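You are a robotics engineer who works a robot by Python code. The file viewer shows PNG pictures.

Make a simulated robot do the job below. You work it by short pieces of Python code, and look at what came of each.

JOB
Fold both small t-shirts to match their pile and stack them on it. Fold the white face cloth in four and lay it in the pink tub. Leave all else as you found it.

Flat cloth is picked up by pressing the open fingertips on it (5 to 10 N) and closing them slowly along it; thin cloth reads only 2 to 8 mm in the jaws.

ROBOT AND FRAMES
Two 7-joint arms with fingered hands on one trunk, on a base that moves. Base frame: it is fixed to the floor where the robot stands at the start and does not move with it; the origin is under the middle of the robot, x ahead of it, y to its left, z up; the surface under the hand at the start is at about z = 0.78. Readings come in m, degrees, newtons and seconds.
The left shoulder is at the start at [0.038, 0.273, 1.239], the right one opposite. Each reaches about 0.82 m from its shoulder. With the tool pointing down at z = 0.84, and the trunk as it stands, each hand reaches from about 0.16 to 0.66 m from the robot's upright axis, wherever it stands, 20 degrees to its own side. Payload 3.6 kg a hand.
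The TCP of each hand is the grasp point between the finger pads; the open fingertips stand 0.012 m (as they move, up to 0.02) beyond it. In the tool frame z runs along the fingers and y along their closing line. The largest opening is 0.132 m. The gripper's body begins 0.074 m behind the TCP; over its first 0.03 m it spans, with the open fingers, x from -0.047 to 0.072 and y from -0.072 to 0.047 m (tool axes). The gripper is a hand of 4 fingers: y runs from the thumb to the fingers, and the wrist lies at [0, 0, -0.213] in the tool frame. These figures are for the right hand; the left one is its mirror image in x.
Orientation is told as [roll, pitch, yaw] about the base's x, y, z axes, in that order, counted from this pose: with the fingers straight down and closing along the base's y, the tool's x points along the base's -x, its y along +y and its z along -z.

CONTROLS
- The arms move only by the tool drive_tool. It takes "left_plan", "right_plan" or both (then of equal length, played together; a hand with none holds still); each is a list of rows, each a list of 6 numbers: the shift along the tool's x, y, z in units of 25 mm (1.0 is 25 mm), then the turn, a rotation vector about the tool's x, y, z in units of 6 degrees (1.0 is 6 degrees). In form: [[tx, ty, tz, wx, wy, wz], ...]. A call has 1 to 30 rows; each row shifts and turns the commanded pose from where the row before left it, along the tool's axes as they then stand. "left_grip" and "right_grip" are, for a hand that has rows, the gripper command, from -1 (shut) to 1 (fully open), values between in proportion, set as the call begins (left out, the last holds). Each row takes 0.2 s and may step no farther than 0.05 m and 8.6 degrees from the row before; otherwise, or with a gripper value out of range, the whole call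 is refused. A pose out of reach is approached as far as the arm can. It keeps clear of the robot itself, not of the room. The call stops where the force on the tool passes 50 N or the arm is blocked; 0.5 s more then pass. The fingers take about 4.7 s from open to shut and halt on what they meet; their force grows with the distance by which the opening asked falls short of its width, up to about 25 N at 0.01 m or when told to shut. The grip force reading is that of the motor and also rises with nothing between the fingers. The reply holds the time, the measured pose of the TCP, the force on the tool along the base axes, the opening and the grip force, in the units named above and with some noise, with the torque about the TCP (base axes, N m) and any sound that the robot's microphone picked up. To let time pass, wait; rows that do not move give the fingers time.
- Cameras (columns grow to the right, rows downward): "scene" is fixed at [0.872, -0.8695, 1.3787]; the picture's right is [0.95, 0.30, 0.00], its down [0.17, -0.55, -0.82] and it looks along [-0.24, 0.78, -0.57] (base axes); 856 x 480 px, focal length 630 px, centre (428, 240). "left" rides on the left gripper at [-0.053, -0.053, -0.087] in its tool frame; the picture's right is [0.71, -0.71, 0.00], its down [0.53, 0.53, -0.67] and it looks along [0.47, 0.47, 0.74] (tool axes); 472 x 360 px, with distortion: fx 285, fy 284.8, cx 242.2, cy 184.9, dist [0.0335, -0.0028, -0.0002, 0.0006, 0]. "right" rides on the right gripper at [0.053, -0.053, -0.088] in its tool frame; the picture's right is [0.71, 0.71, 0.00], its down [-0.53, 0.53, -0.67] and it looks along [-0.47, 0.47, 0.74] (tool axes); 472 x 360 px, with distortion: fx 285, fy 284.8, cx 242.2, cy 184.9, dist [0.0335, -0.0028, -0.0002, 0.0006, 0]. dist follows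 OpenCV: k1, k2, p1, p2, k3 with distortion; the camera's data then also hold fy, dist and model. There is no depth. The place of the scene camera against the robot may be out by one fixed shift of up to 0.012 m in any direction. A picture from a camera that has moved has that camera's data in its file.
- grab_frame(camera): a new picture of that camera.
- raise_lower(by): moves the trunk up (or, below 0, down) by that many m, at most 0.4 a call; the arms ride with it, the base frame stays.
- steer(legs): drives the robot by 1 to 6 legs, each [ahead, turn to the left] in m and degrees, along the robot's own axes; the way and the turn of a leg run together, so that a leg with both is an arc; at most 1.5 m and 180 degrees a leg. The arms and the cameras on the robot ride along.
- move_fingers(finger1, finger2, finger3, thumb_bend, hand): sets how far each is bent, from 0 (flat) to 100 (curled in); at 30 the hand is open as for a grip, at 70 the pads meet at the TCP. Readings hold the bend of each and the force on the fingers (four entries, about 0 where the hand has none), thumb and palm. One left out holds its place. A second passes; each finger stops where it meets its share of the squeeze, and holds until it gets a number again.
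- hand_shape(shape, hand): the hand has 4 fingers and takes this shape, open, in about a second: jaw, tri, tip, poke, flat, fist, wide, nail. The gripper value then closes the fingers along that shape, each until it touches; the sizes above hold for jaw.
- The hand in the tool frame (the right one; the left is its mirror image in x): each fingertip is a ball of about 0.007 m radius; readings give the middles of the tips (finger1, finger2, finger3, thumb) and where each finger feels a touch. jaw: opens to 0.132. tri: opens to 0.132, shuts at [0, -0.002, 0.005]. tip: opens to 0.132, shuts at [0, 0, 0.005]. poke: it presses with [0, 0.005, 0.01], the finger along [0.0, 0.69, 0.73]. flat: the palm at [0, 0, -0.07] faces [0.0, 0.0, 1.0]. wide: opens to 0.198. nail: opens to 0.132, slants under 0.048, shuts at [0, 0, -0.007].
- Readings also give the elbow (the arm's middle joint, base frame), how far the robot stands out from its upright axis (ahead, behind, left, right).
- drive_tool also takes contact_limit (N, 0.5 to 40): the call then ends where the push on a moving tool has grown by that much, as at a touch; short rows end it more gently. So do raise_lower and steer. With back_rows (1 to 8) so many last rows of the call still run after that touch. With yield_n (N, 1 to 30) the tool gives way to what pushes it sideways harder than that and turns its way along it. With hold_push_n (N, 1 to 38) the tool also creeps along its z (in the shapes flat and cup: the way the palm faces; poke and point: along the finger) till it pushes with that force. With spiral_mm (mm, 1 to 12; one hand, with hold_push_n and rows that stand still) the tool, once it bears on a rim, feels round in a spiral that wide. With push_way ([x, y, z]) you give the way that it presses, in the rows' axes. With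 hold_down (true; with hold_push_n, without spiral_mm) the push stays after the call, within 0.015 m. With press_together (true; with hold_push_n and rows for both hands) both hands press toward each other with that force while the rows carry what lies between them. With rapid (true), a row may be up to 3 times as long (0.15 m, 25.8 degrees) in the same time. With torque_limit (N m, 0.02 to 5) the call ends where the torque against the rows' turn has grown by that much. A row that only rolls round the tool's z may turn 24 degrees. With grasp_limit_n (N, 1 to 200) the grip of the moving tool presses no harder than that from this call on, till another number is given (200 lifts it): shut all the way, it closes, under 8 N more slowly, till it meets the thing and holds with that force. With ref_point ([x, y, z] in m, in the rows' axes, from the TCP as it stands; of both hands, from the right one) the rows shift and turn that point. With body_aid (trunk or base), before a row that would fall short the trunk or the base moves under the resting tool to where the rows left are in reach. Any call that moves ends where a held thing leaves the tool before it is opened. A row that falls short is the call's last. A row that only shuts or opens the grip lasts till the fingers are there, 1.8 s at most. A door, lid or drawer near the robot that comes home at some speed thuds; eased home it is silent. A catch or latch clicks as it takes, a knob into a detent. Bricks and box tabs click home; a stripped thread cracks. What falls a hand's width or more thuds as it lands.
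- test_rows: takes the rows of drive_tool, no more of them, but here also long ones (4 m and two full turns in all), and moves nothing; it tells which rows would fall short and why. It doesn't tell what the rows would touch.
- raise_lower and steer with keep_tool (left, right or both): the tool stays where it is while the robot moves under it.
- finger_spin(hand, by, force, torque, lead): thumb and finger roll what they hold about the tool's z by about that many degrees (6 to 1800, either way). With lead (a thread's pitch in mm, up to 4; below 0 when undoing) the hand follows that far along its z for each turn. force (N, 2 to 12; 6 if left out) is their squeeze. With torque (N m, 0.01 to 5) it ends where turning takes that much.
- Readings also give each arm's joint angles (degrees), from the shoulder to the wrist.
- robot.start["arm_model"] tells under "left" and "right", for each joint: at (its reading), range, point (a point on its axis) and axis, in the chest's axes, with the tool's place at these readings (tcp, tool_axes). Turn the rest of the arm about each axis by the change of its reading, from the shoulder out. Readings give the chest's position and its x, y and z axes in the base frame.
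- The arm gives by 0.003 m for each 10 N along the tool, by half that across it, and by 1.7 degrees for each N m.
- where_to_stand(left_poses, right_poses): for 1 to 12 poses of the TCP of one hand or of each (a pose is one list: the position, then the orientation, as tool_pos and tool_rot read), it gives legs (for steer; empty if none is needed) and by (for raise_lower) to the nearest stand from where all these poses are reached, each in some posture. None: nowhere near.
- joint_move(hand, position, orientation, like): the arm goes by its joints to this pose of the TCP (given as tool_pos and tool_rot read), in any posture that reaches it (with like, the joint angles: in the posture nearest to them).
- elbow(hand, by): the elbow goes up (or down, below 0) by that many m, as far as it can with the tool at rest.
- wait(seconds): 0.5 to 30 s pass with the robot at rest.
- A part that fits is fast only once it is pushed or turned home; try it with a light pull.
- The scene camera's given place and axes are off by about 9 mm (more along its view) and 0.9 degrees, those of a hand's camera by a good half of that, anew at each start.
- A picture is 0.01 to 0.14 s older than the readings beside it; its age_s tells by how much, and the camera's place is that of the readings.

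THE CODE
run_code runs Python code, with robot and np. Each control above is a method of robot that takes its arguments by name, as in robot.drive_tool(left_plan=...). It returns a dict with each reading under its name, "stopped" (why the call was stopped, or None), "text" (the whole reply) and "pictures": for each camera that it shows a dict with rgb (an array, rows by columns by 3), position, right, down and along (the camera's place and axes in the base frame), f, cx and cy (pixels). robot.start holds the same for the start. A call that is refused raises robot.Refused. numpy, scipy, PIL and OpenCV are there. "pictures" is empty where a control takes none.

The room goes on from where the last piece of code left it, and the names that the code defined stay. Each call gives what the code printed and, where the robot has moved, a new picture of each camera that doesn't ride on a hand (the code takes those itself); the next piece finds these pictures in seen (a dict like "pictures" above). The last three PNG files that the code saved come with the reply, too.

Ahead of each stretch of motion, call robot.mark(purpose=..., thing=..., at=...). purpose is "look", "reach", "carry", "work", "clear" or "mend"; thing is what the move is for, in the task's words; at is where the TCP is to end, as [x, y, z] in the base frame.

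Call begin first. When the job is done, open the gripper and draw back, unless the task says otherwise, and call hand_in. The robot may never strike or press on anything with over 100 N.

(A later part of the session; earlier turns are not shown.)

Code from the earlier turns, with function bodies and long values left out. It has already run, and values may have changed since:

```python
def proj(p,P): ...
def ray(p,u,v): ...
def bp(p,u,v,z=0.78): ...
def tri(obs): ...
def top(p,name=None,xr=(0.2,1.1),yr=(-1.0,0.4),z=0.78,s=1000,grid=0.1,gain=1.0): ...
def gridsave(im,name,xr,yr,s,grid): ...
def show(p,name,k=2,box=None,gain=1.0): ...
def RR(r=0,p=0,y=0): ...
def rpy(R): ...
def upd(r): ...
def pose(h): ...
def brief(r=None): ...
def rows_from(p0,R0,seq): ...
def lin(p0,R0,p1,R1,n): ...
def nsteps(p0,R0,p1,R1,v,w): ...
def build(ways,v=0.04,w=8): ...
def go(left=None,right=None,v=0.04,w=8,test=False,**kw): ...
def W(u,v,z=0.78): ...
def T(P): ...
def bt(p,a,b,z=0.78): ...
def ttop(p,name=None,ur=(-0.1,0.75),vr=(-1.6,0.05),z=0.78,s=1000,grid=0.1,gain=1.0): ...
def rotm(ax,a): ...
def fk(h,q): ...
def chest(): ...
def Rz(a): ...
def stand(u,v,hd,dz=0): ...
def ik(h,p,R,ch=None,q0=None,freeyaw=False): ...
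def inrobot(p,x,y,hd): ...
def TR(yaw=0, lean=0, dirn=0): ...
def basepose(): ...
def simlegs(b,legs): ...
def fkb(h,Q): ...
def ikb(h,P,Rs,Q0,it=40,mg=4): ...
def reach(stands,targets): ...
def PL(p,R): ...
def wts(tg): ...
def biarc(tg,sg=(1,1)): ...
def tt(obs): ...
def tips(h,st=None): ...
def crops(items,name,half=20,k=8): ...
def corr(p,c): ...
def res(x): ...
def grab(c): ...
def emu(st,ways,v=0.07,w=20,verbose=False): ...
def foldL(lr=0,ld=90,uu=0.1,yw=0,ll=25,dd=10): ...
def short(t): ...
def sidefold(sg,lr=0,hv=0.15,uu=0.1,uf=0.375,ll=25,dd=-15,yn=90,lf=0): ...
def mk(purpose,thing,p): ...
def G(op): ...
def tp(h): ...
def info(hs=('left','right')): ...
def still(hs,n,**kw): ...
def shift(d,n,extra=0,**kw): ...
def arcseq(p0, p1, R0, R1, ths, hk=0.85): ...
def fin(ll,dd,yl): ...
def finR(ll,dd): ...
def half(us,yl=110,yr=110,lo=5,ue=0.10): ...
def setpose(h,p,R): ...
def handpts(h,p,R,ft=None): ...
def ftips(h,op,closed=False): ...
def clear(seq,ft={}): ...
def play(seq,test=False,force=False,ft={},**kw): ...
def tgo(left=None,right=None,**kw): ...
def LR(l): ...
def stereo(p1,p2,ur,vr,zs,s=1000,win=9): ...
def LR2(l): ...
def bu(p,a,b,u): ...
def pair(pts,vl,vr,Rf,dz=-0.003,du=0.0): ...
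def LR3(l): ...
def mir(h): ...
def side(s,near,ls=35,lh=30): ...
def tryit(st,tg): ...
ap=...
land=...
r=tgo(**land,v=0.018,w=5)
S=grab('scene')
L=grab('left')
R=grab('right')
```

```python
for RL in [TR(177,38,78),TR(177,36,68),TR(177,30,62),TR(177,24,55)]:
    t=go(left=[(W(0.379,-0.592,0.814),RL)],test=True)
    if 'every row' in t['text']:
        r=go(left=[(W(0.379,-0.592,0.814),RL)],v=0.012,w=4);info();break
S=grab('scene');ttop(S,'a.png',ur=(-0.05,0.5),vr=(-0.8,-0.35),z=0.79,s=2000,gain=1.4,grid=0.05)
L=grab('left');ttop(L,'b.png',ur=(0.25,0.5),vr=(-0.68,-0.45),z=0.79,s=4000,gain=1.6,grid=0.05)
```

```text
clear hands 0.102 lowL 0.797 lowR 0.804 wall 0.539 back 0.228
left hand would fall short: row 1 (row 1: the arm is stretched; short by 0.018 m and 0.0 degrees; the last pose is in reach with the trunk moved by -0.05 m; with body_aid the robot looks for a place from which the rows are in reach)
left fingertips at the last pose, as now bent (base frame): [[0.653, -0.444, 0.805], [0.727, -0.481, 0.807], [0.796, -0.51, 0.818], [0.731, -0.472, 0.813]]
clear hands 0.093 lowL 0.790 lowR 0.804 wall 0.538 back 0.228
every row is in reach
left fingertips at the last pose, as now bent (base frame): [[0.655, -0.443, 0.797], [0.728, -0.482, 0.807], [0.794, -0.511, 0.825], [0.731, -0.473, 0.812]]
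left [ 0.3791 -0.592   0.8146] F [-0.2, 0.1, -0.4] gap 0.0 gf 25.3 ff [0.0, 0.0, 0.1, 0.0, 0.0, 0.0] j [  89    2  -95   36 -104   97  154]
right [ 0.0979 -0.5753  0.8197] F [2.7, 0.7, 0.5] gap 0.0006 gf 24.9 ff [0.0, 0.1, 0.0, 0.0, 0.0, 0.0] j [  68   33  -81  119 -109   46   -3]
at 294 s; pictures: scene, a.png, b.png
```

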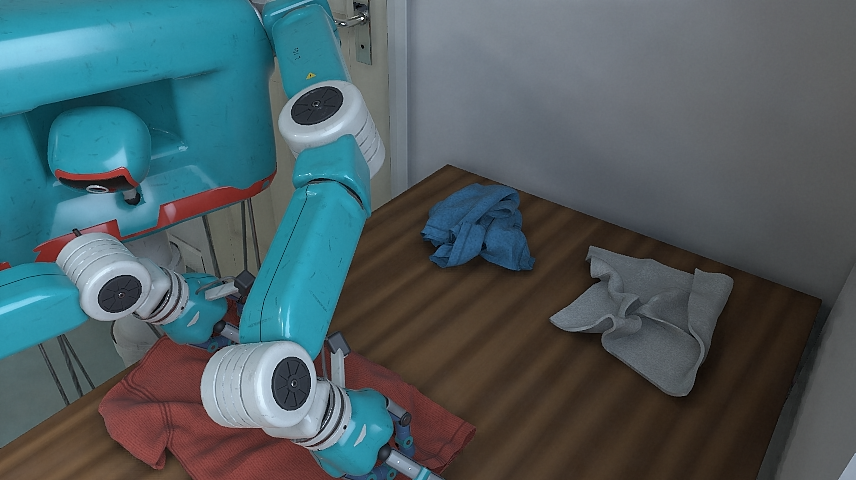

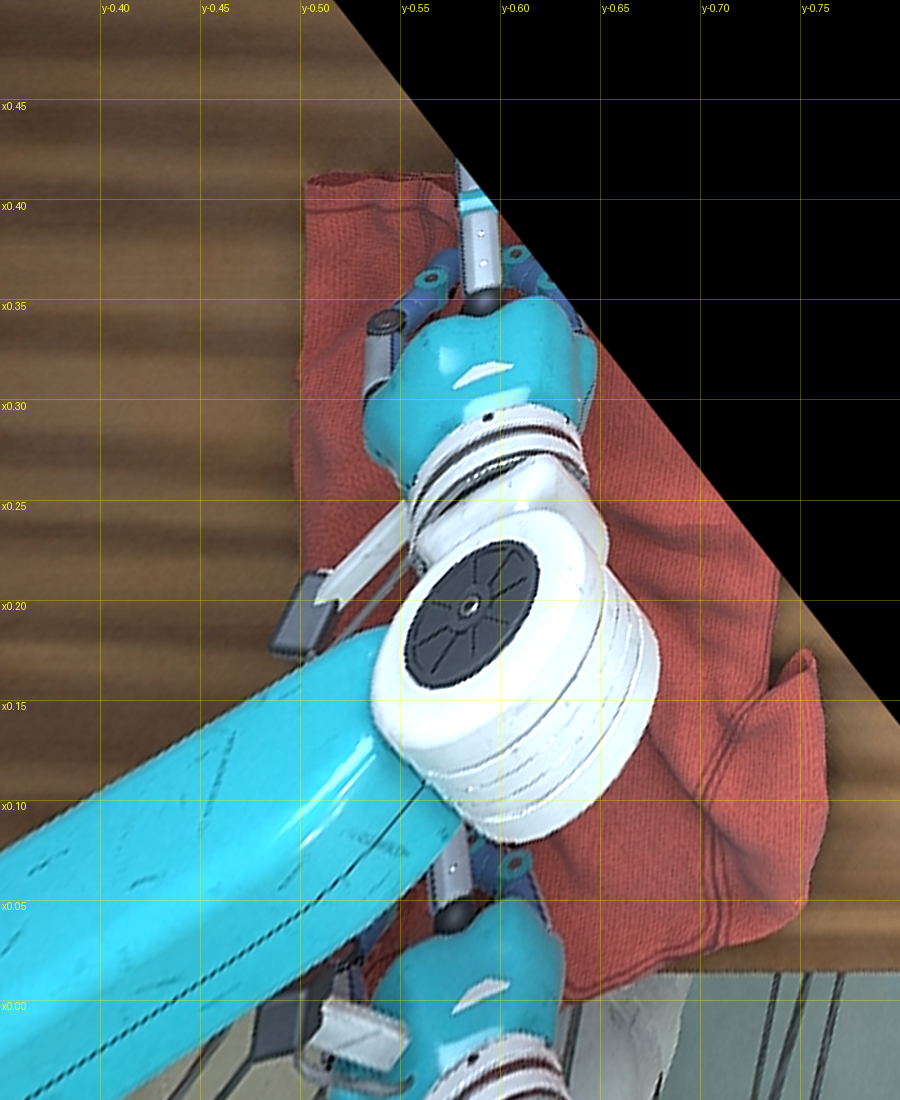

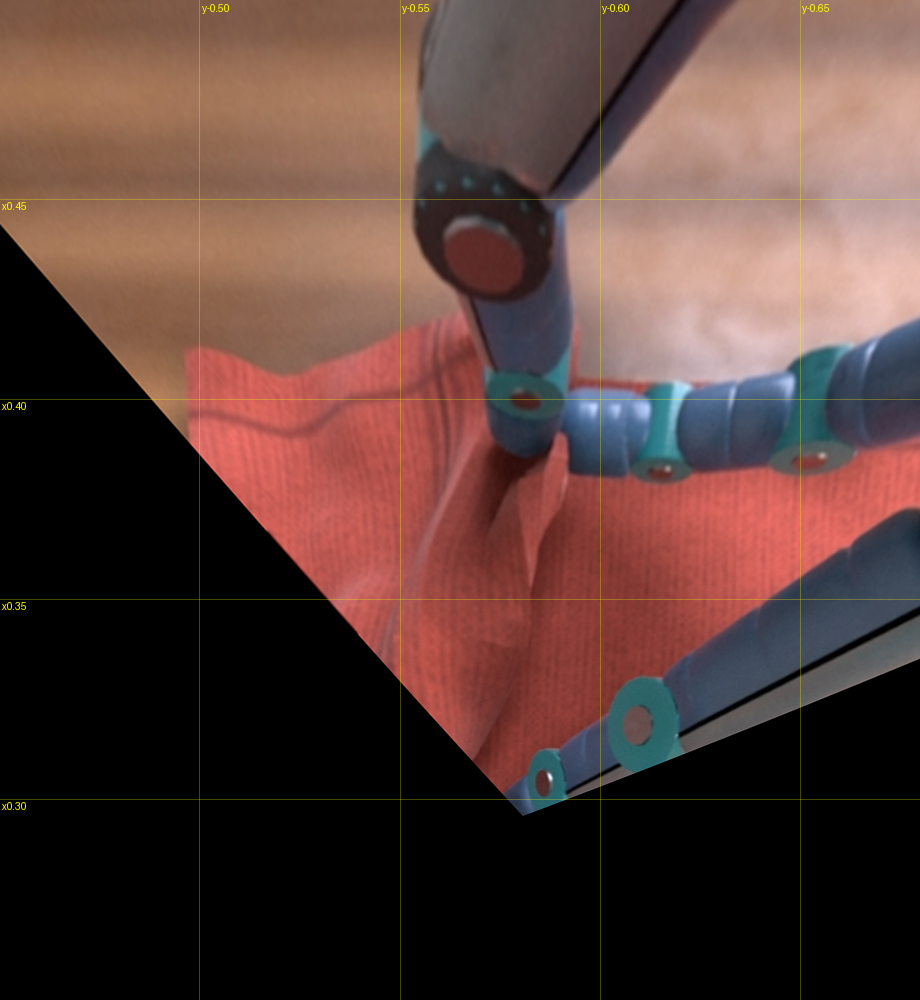

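```python
mk('clear','red t-shirt',W(0.3,-0.62,0.9))
r=still(['left','right'],4,left_grip=G(0.025),right_grip=G(0.028))
wl=[(W(0.372,-0.607,0.845),TR(177,30,66)),(W(0.34,-0.58,0.91),TR(140,15,50)),(W(0.28,-0.54,0.94),TR(95,5,30))]
wr=[(W(0.098,-0.60,0.85),TR(176,36,90)),(W(0.11,-0.72,0.91),TR(140,18,90)),(W(0.17,-0.82,0.94),TR(95,6,90))]
r=tgo(left=wl,right=wr,v=[0.014,0.03,0.03],w=8.2);info()
S=grab('scene');ttop(S,'a.png',ur=(-0.05,0.5),vr=(-0.85,-0.4),z=0.79,s=2000,gain=1.4,grid=0.05)
L=grab('left');R=grab('right');ttop(L,'b.png',ur=(-0.05,0.5),vr=(-0.85,-0.4),z=0.785,s=2000,gain=1.4,grid=0.05);ttop(R,'c.png',ur=(-0.05,0.5),vr=(-0.85,-0.4),z=0.785,s=2000,gain=1.3,grid=0.05)
```

```text
clear hands 0.069 lowL 0.796 lowR 0.799 wall 0.437 back 0.216
left [ 0.2797 -0.5398  0.9391] F [0.2, 0.1, 0.2] gap 0.025 gf 0.1 ff [0.1, 0.0, 0.0, 0.0, 0.0, 0.0] j [ 91  46 -76 104 -88  89  96]
right [ 0.1701 -0.8201  0.94  ] F [0.5, 0.3, -0.1] gap 0.0278 gf 0.1 ff [0.0, 0.1, 0.1, 0.0, 0.0, 0.0] j [ 89  59 -76 114 -80  80  53]
at 299 s; pictures: scene, a.png, b.png, c.png
```

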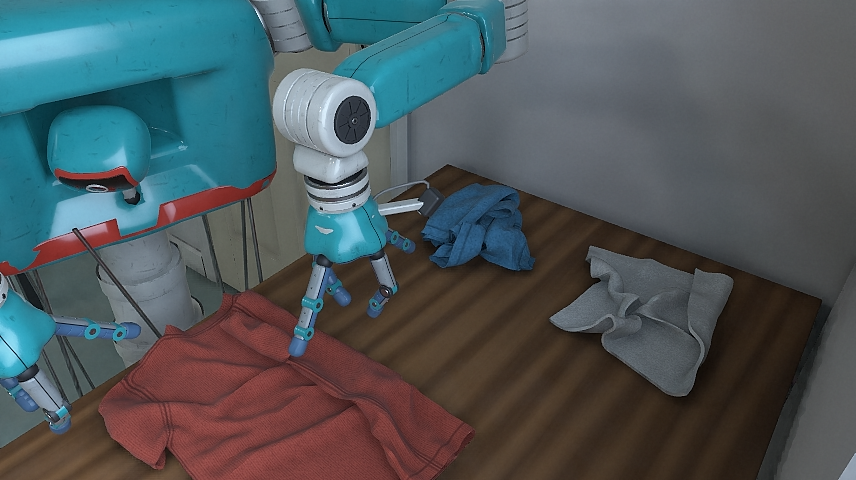

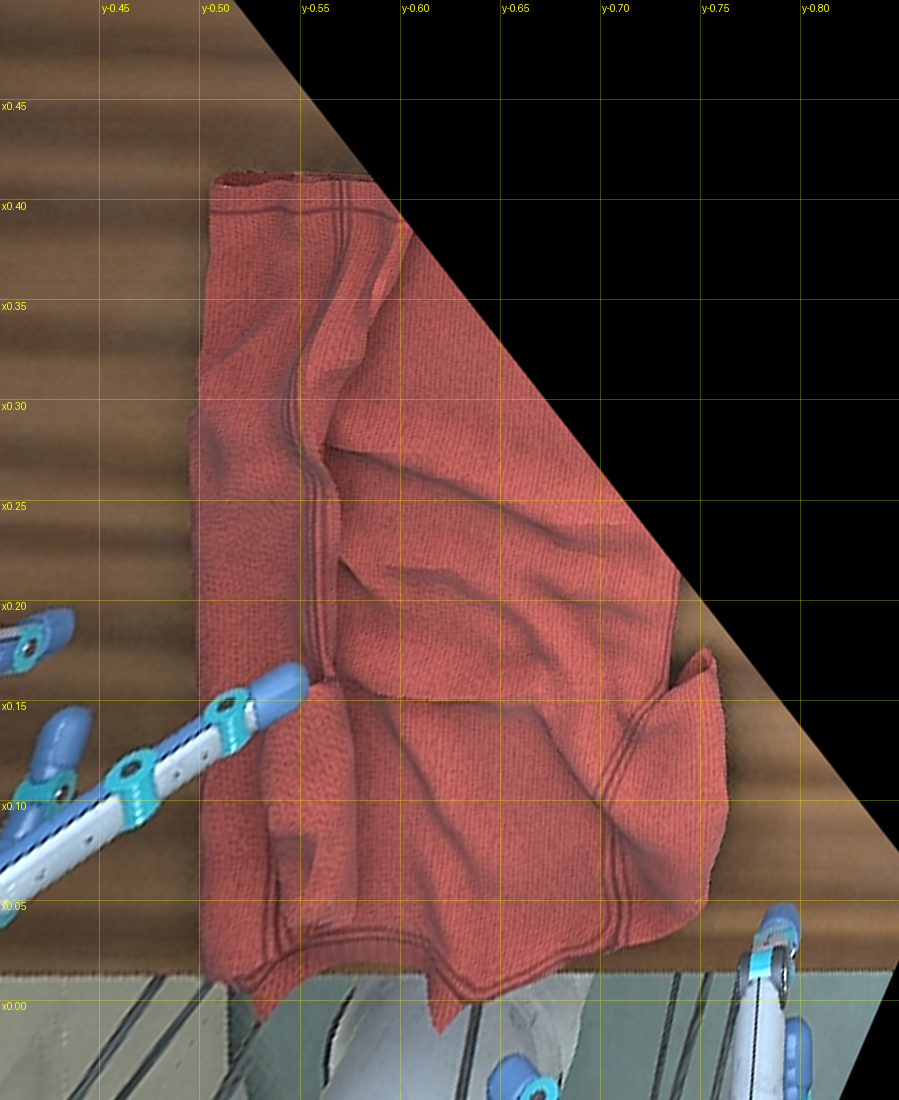

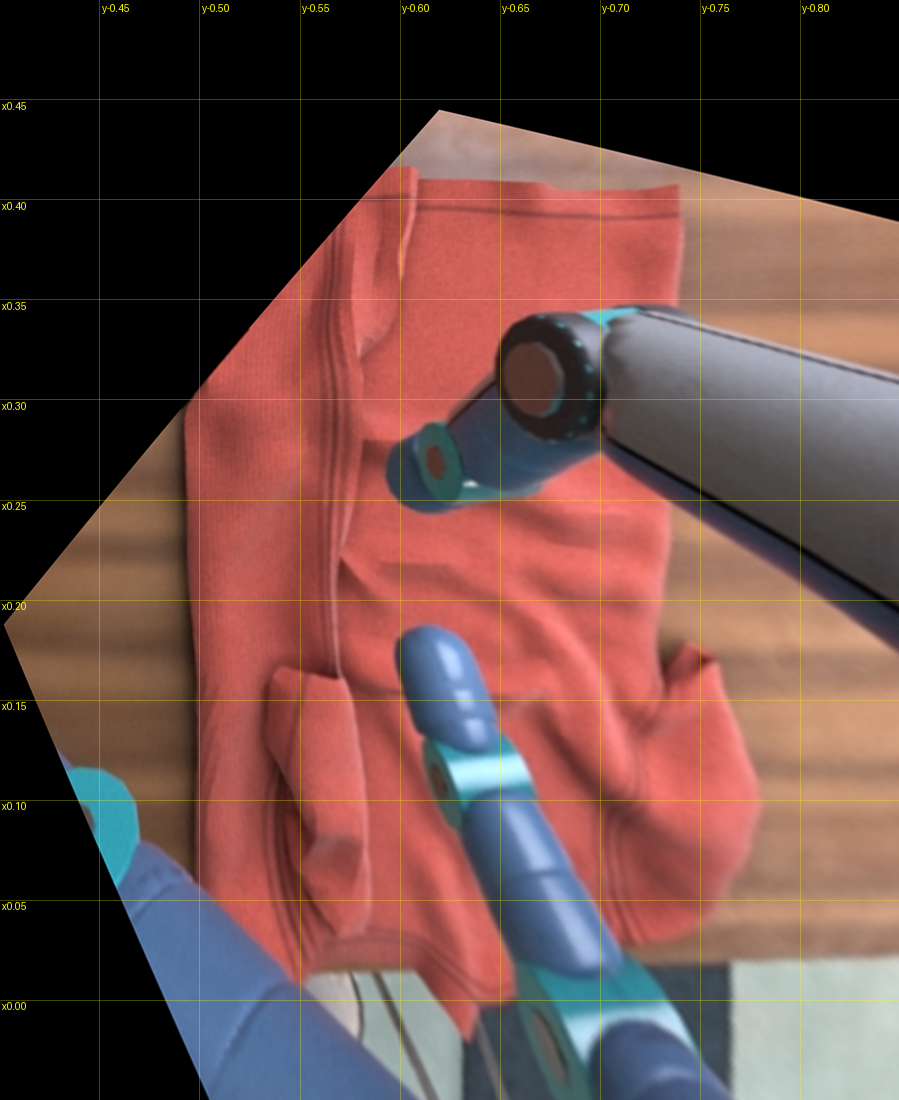

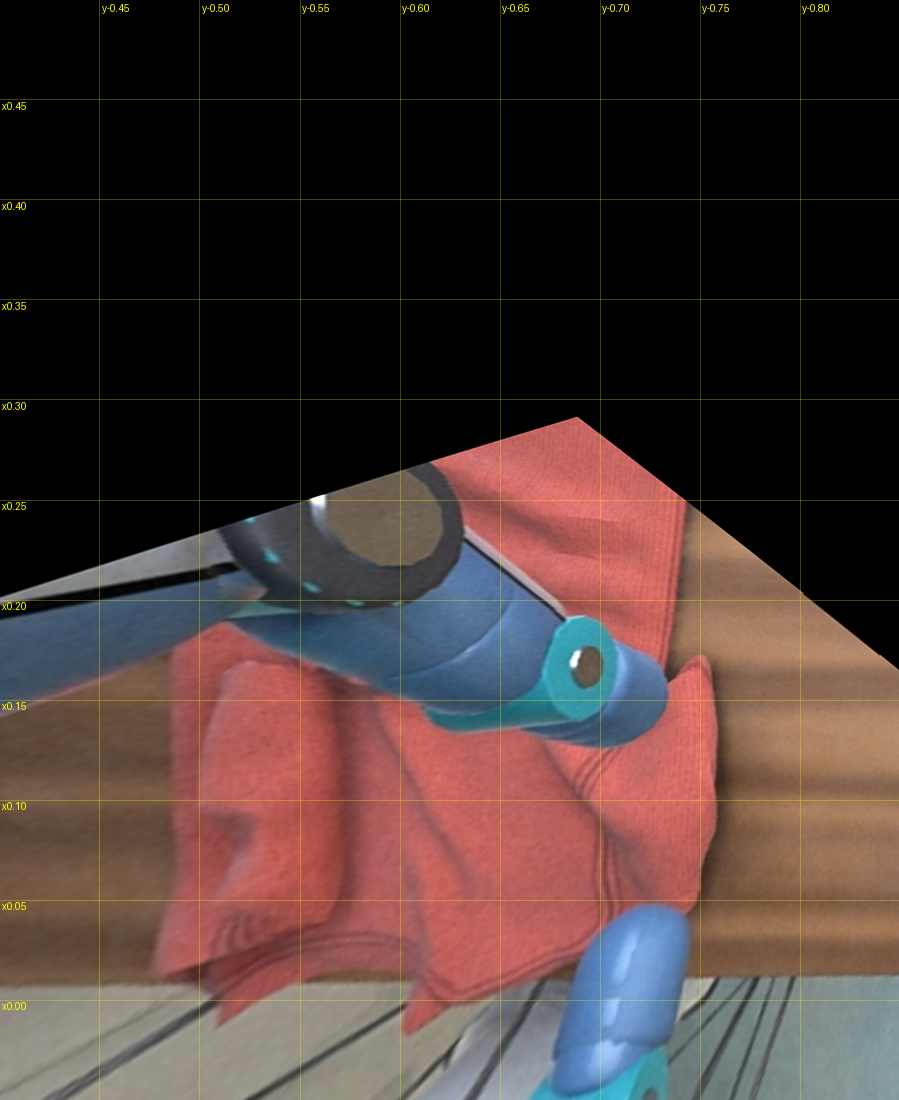

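```python
show(S,'a.png',k=6,box=(90,270,350,480),gain=1.5)
show(L,'b.png',k=2.5,gain=1.2);show(R,'c.png',k=2.5,gain=1.2)
```

```text
at 299 s; pictures: a.png, b.png, c.png
```

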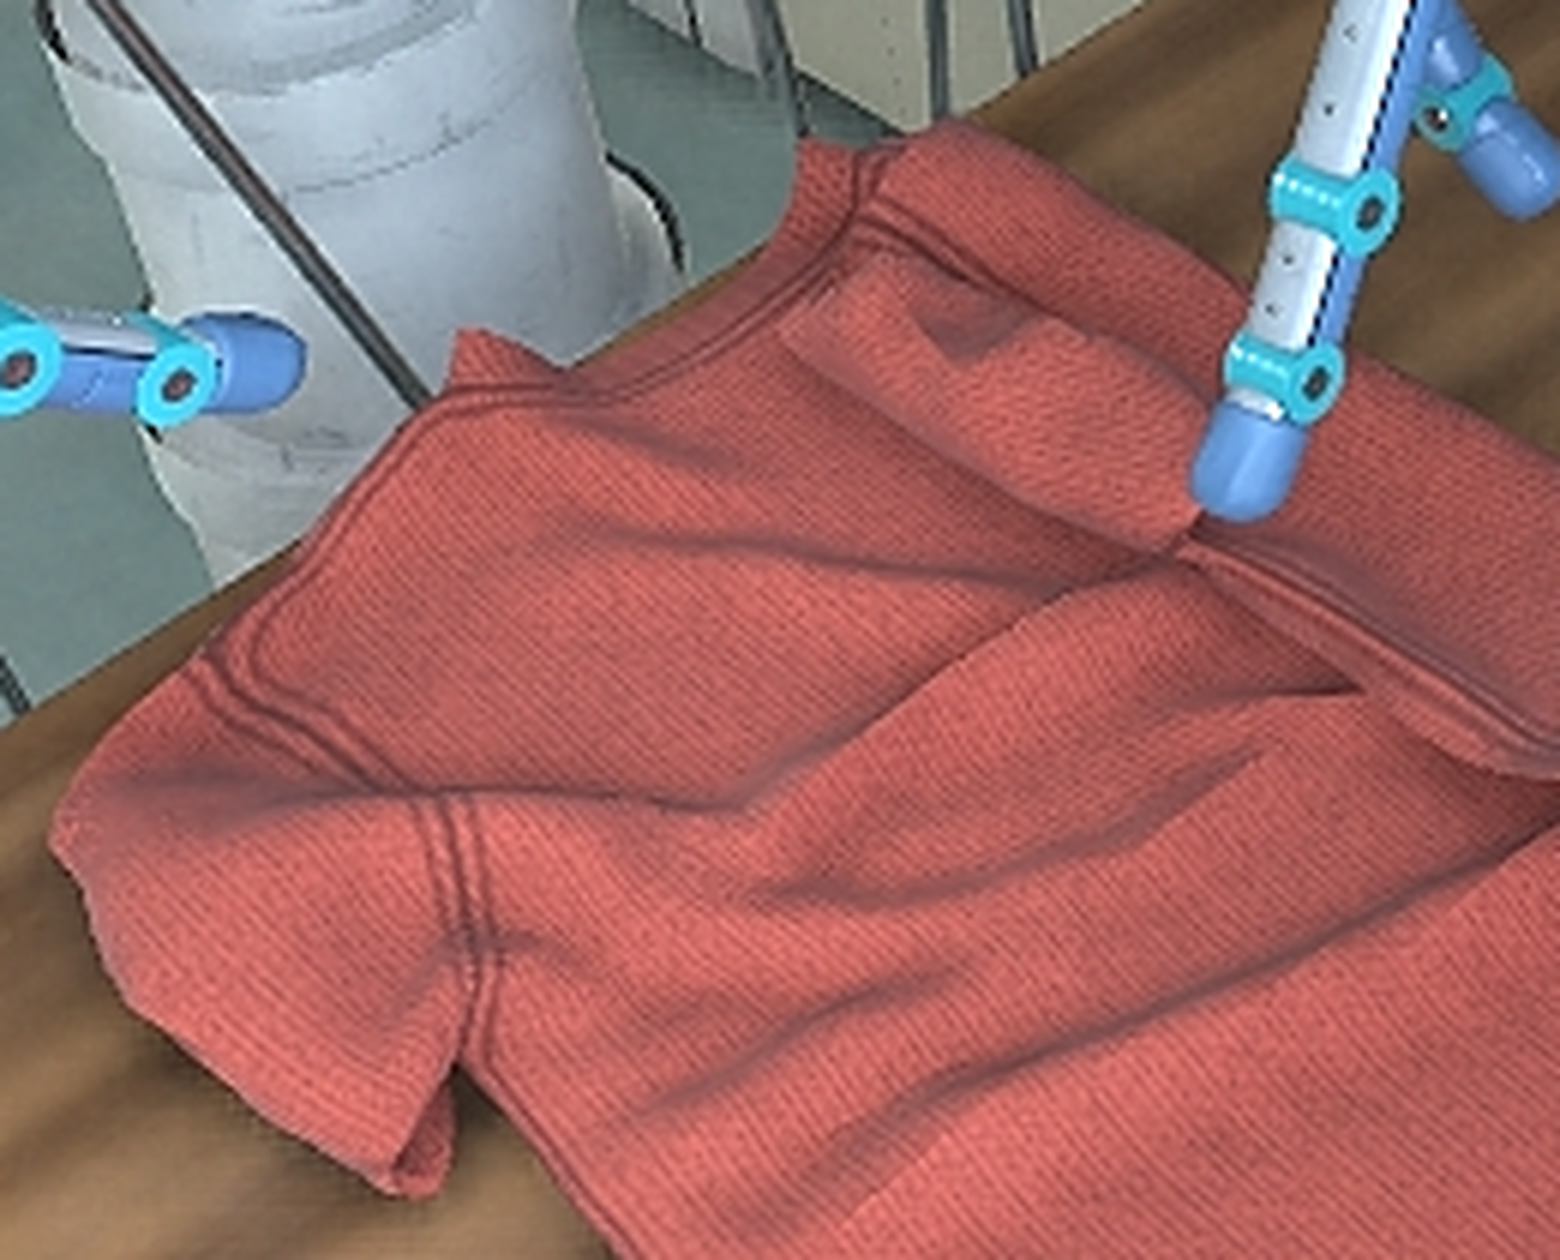

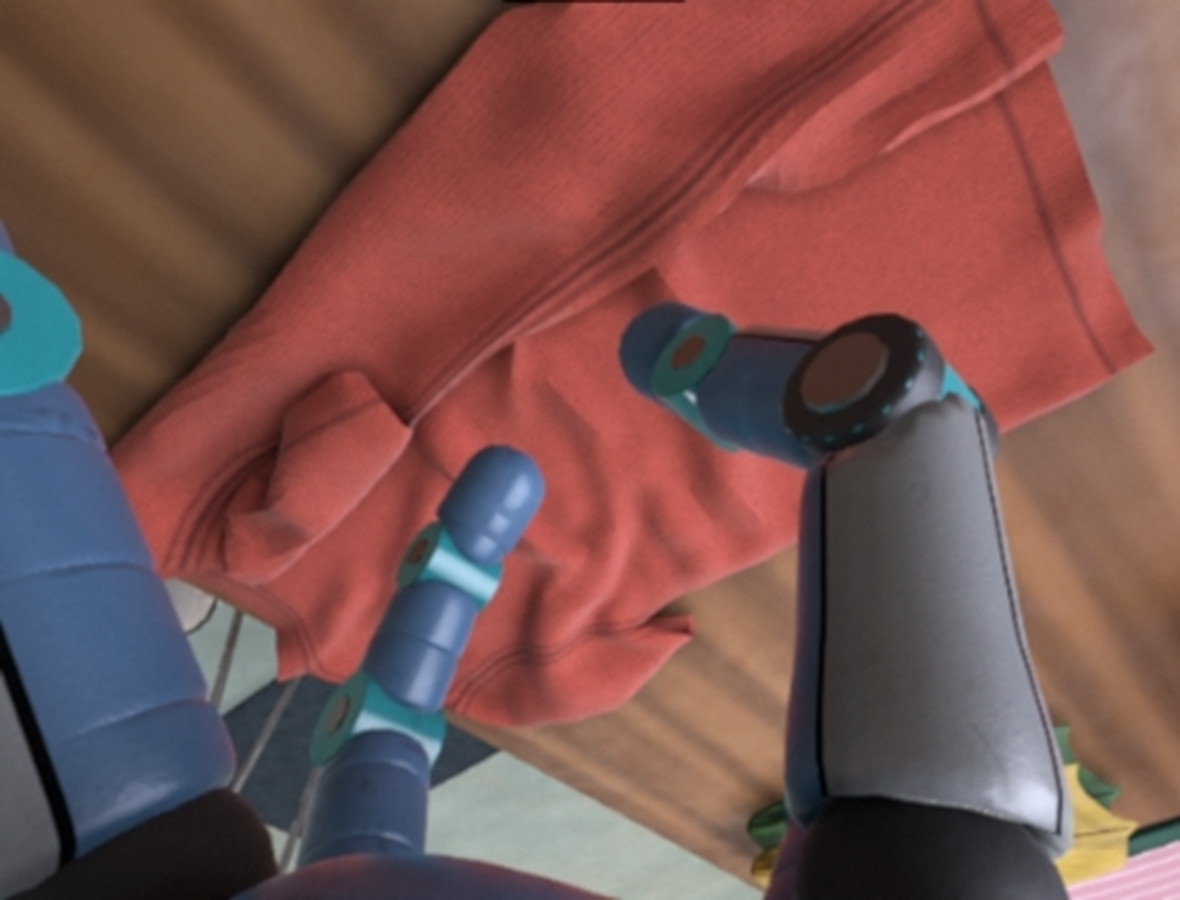

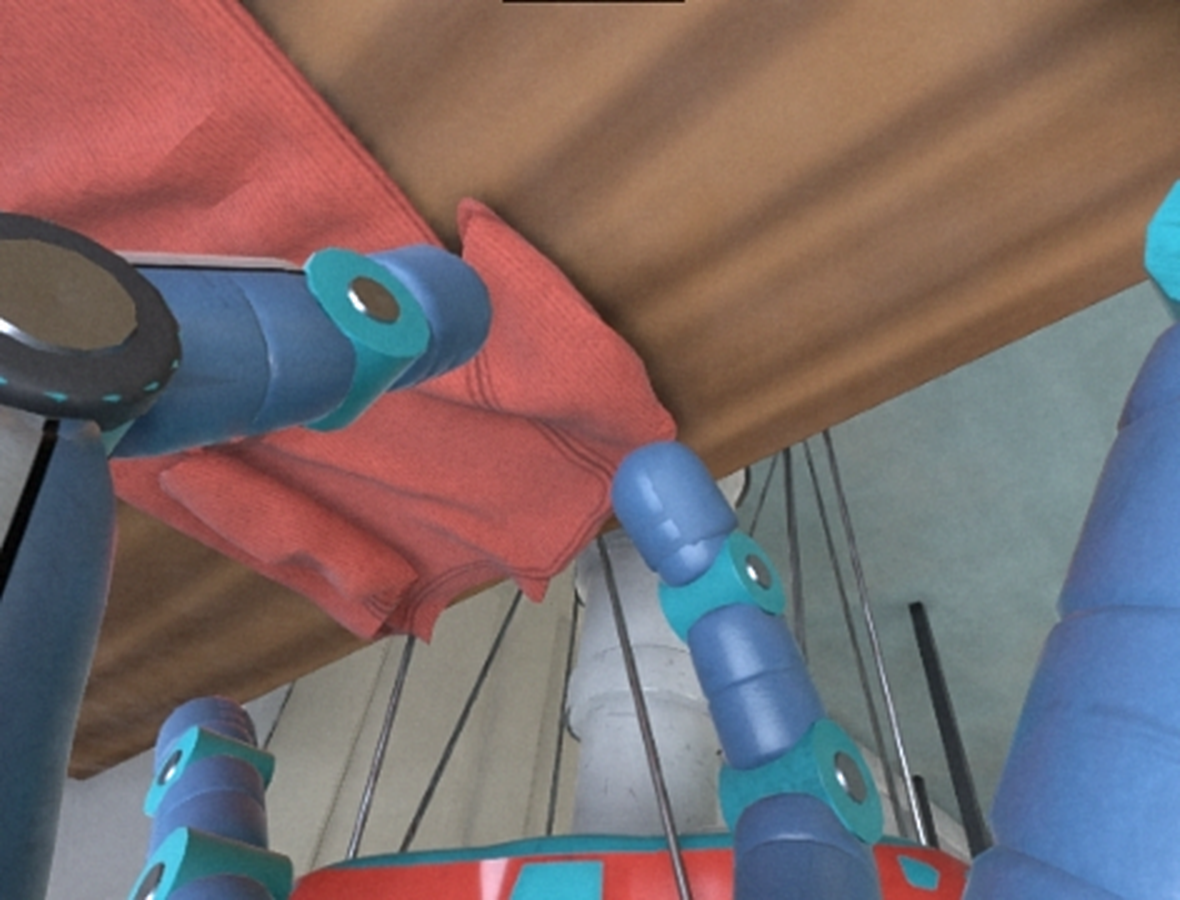

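```python
mk('work','red t-shirt',W(0.105,-0.655,0.805))
wl=[(W(0.11,-0.521,0.85),TR(90)),(W(0.105,-0.522,0.806),TR(90))]
wr=[(W(0.33,-0.78,0.90),TR(35,4,0)),(W(0.37,-0.735,0.875),TR(15,4,0))]
sw=[(W(0.105,-0.585,0.806),TR(72)),(W(0.11,-0.655,0.805),TR(25))]
t=go(left=wl+sw,right=wr+[wr[-1]]*2,test=True)
if 'every row' in t['text']:
    r=go(left=wl,right=wr,v=[0.035,0.016],w=8.2)
    r=go(left=sw[:1],v=0.012);info()
S=grab('scene');show(S,'a.png',k=5,box=(90,230,400,480),gain=1.5)
L=grab('left');show(L,'b.png',gain=1.2)
R=grab('right');ttop(R,'c.png',ur=(0.25,0.5),vr=(-0.8,-0.5),z=0.783,s=3200,gain=1.3,grid=0.05)
```

```text
clear hands 0.081 lowL 0.793 lowR 0.862 wall 0.417 back 0.223
every row is in reach
left fingertips at the last pose, as now bent (base frame): [[0.548, -0.438, 0.814], [0.451, -0.426, 0.8], [0.361, -0.453, 0.811], [0.454, -0.464, 0.8]]
right fingertips at the last pose, as now bent (base frame): [[0.575, -0.602, 0.876], [0.671, -0.591, 0.87], [0.762, -0.62, 0.89], [0.667, -0.632, 0.871]]
left [ 0.1055 -0.5849  0.8055] F [0.0, 0.0, 0.2] gap 0.025 gf 0.1 ff [0.0, 0.1, 0.0, 0.0, 0.0, 0.1] j [  82   28  -88  120 -104   79  106]
right [ 0.3705 -0.7352  0.875 ] F [-0.2, 0.3, -0.2] gap 0.0278 gf 0.0 ff [0.0, 0.0, 0.1, 0.0, 0.0, 0.1] j [ 94  17 -85  49 -84  78 111]
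at 304 s; pictures: scene, a.png, b.png, c.png
```

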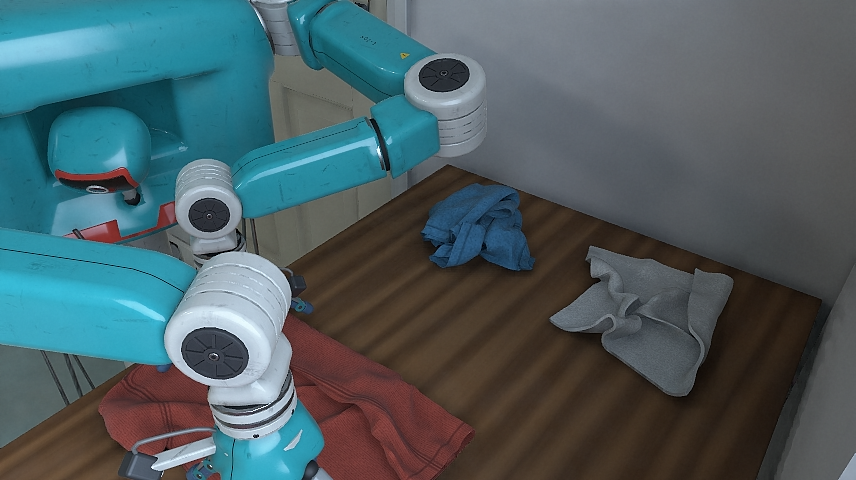

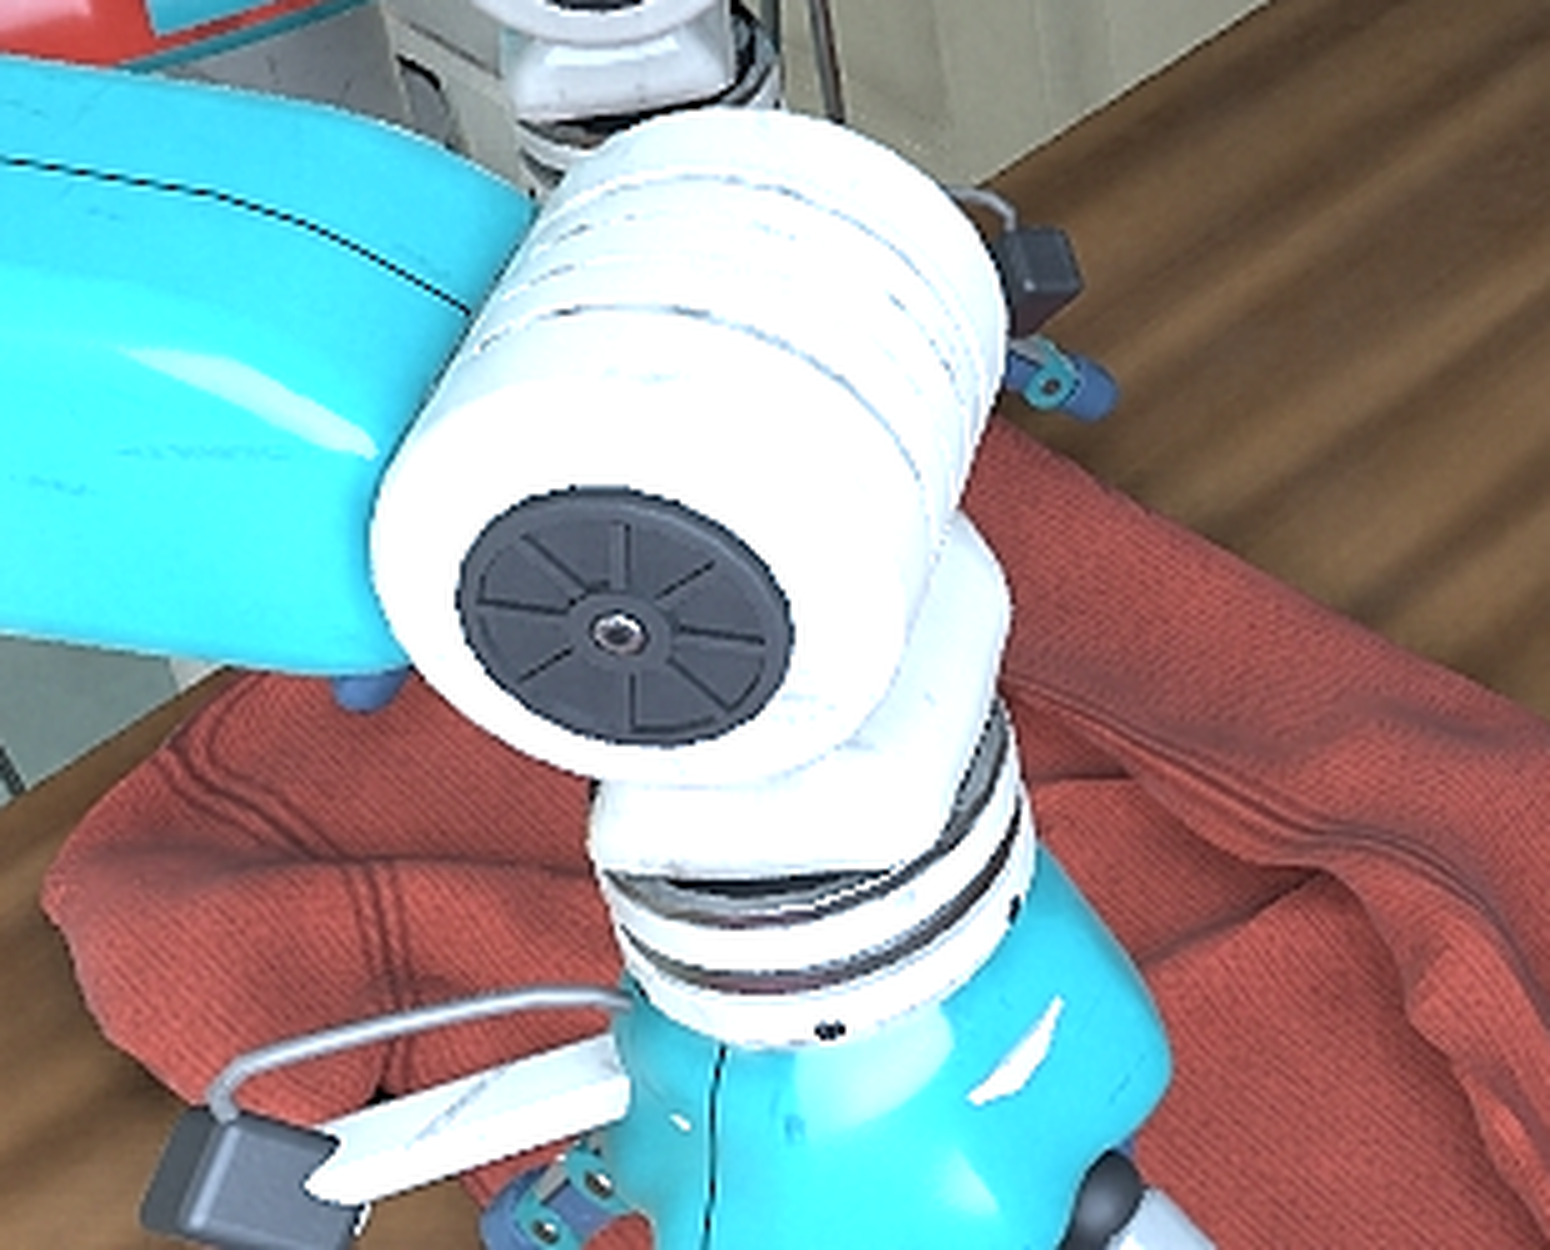

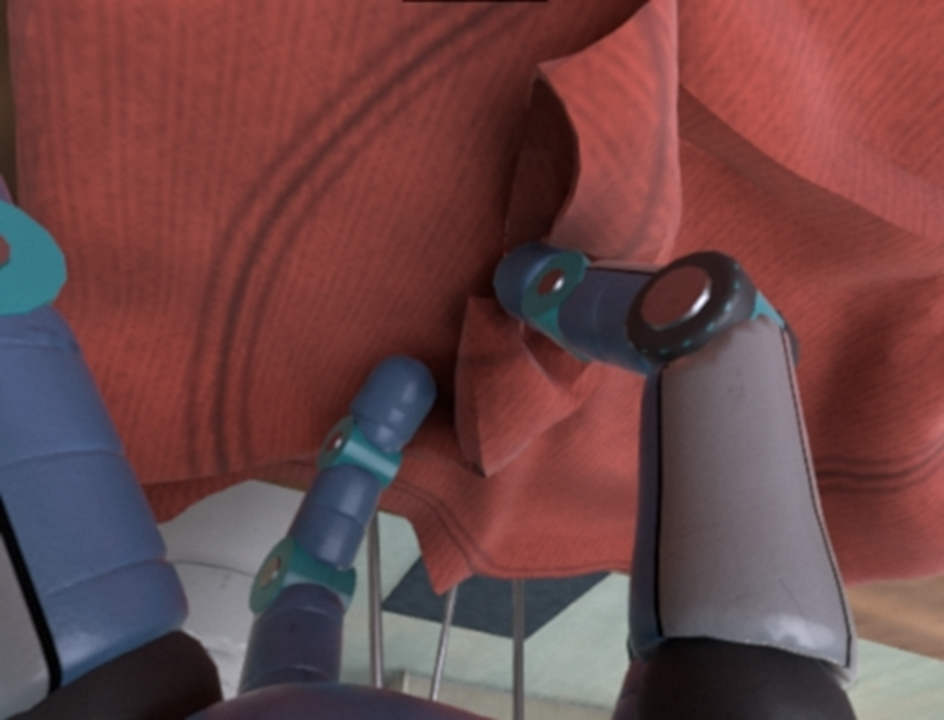

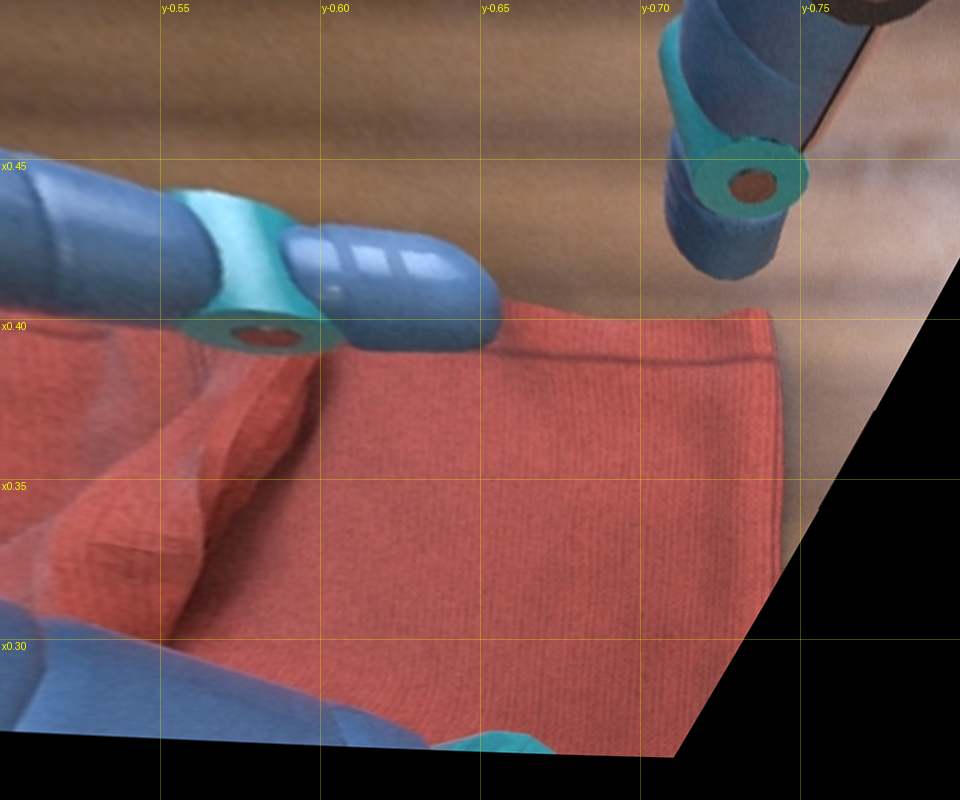

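```python
r=tgo(left=[(W(0.10,-0.62,0.805),TR(64)),(W(0.10,-0.662,0.805),TR(36))],v=0.012)
mk('reach','red t-shirt',W(0.10,-0.73,0.80))
r=tgo(left=[(W(0.10,-0.675,0.83),TR(22)),(W(0.105,-0.72,0.865),TR(2))],right=[(W(0.373,-0.725,0.86),TR(7,4,0)),(W(0.376,-0.718,0.84),TR(0,4,0))],v=0.02,left_grip=G(0.03));info()
S=grab('scene');show(S,'a.png',k=5,box=(90,230,400,480),gain=1.5)
L=grab('left');show(L,'b.png',gain=1.2)
ttop(L,'c.png',ur=(-0.05,0.25),vr=(-0.8,-0.48),z=0.795,s=3200,gain=1.3,grid=0.05)
```

```text
clear hands 0.100 lowL 0.793 lowR 0.862 wall 0.490 back 0.223
clear hands 0.071 lowL 0.797 lowR 0.827 wall 0.596 back 0.214
left [ 0.1049 -0.7191  0.8659] F [-0.1, -0.1, -0.1] gap 0.0294 gf 0.0 ff [0.1, 0.0, 0.0, 0.0, 0.1, 0.0] j [ 95   9 -81  93 -91  81  29]
right [ 0.3759 -0.7184  0.8398] F [0.0, 0.1, -0.1] gap 0.0278 gf 0.0 ff [0.0, 0.0, 0.0, 0.1, 0.0, 0.1] j [ 91  11 -86  41 -85  76 123]
at 307 s; pictures: scene, a.png, b.png, c.png
```

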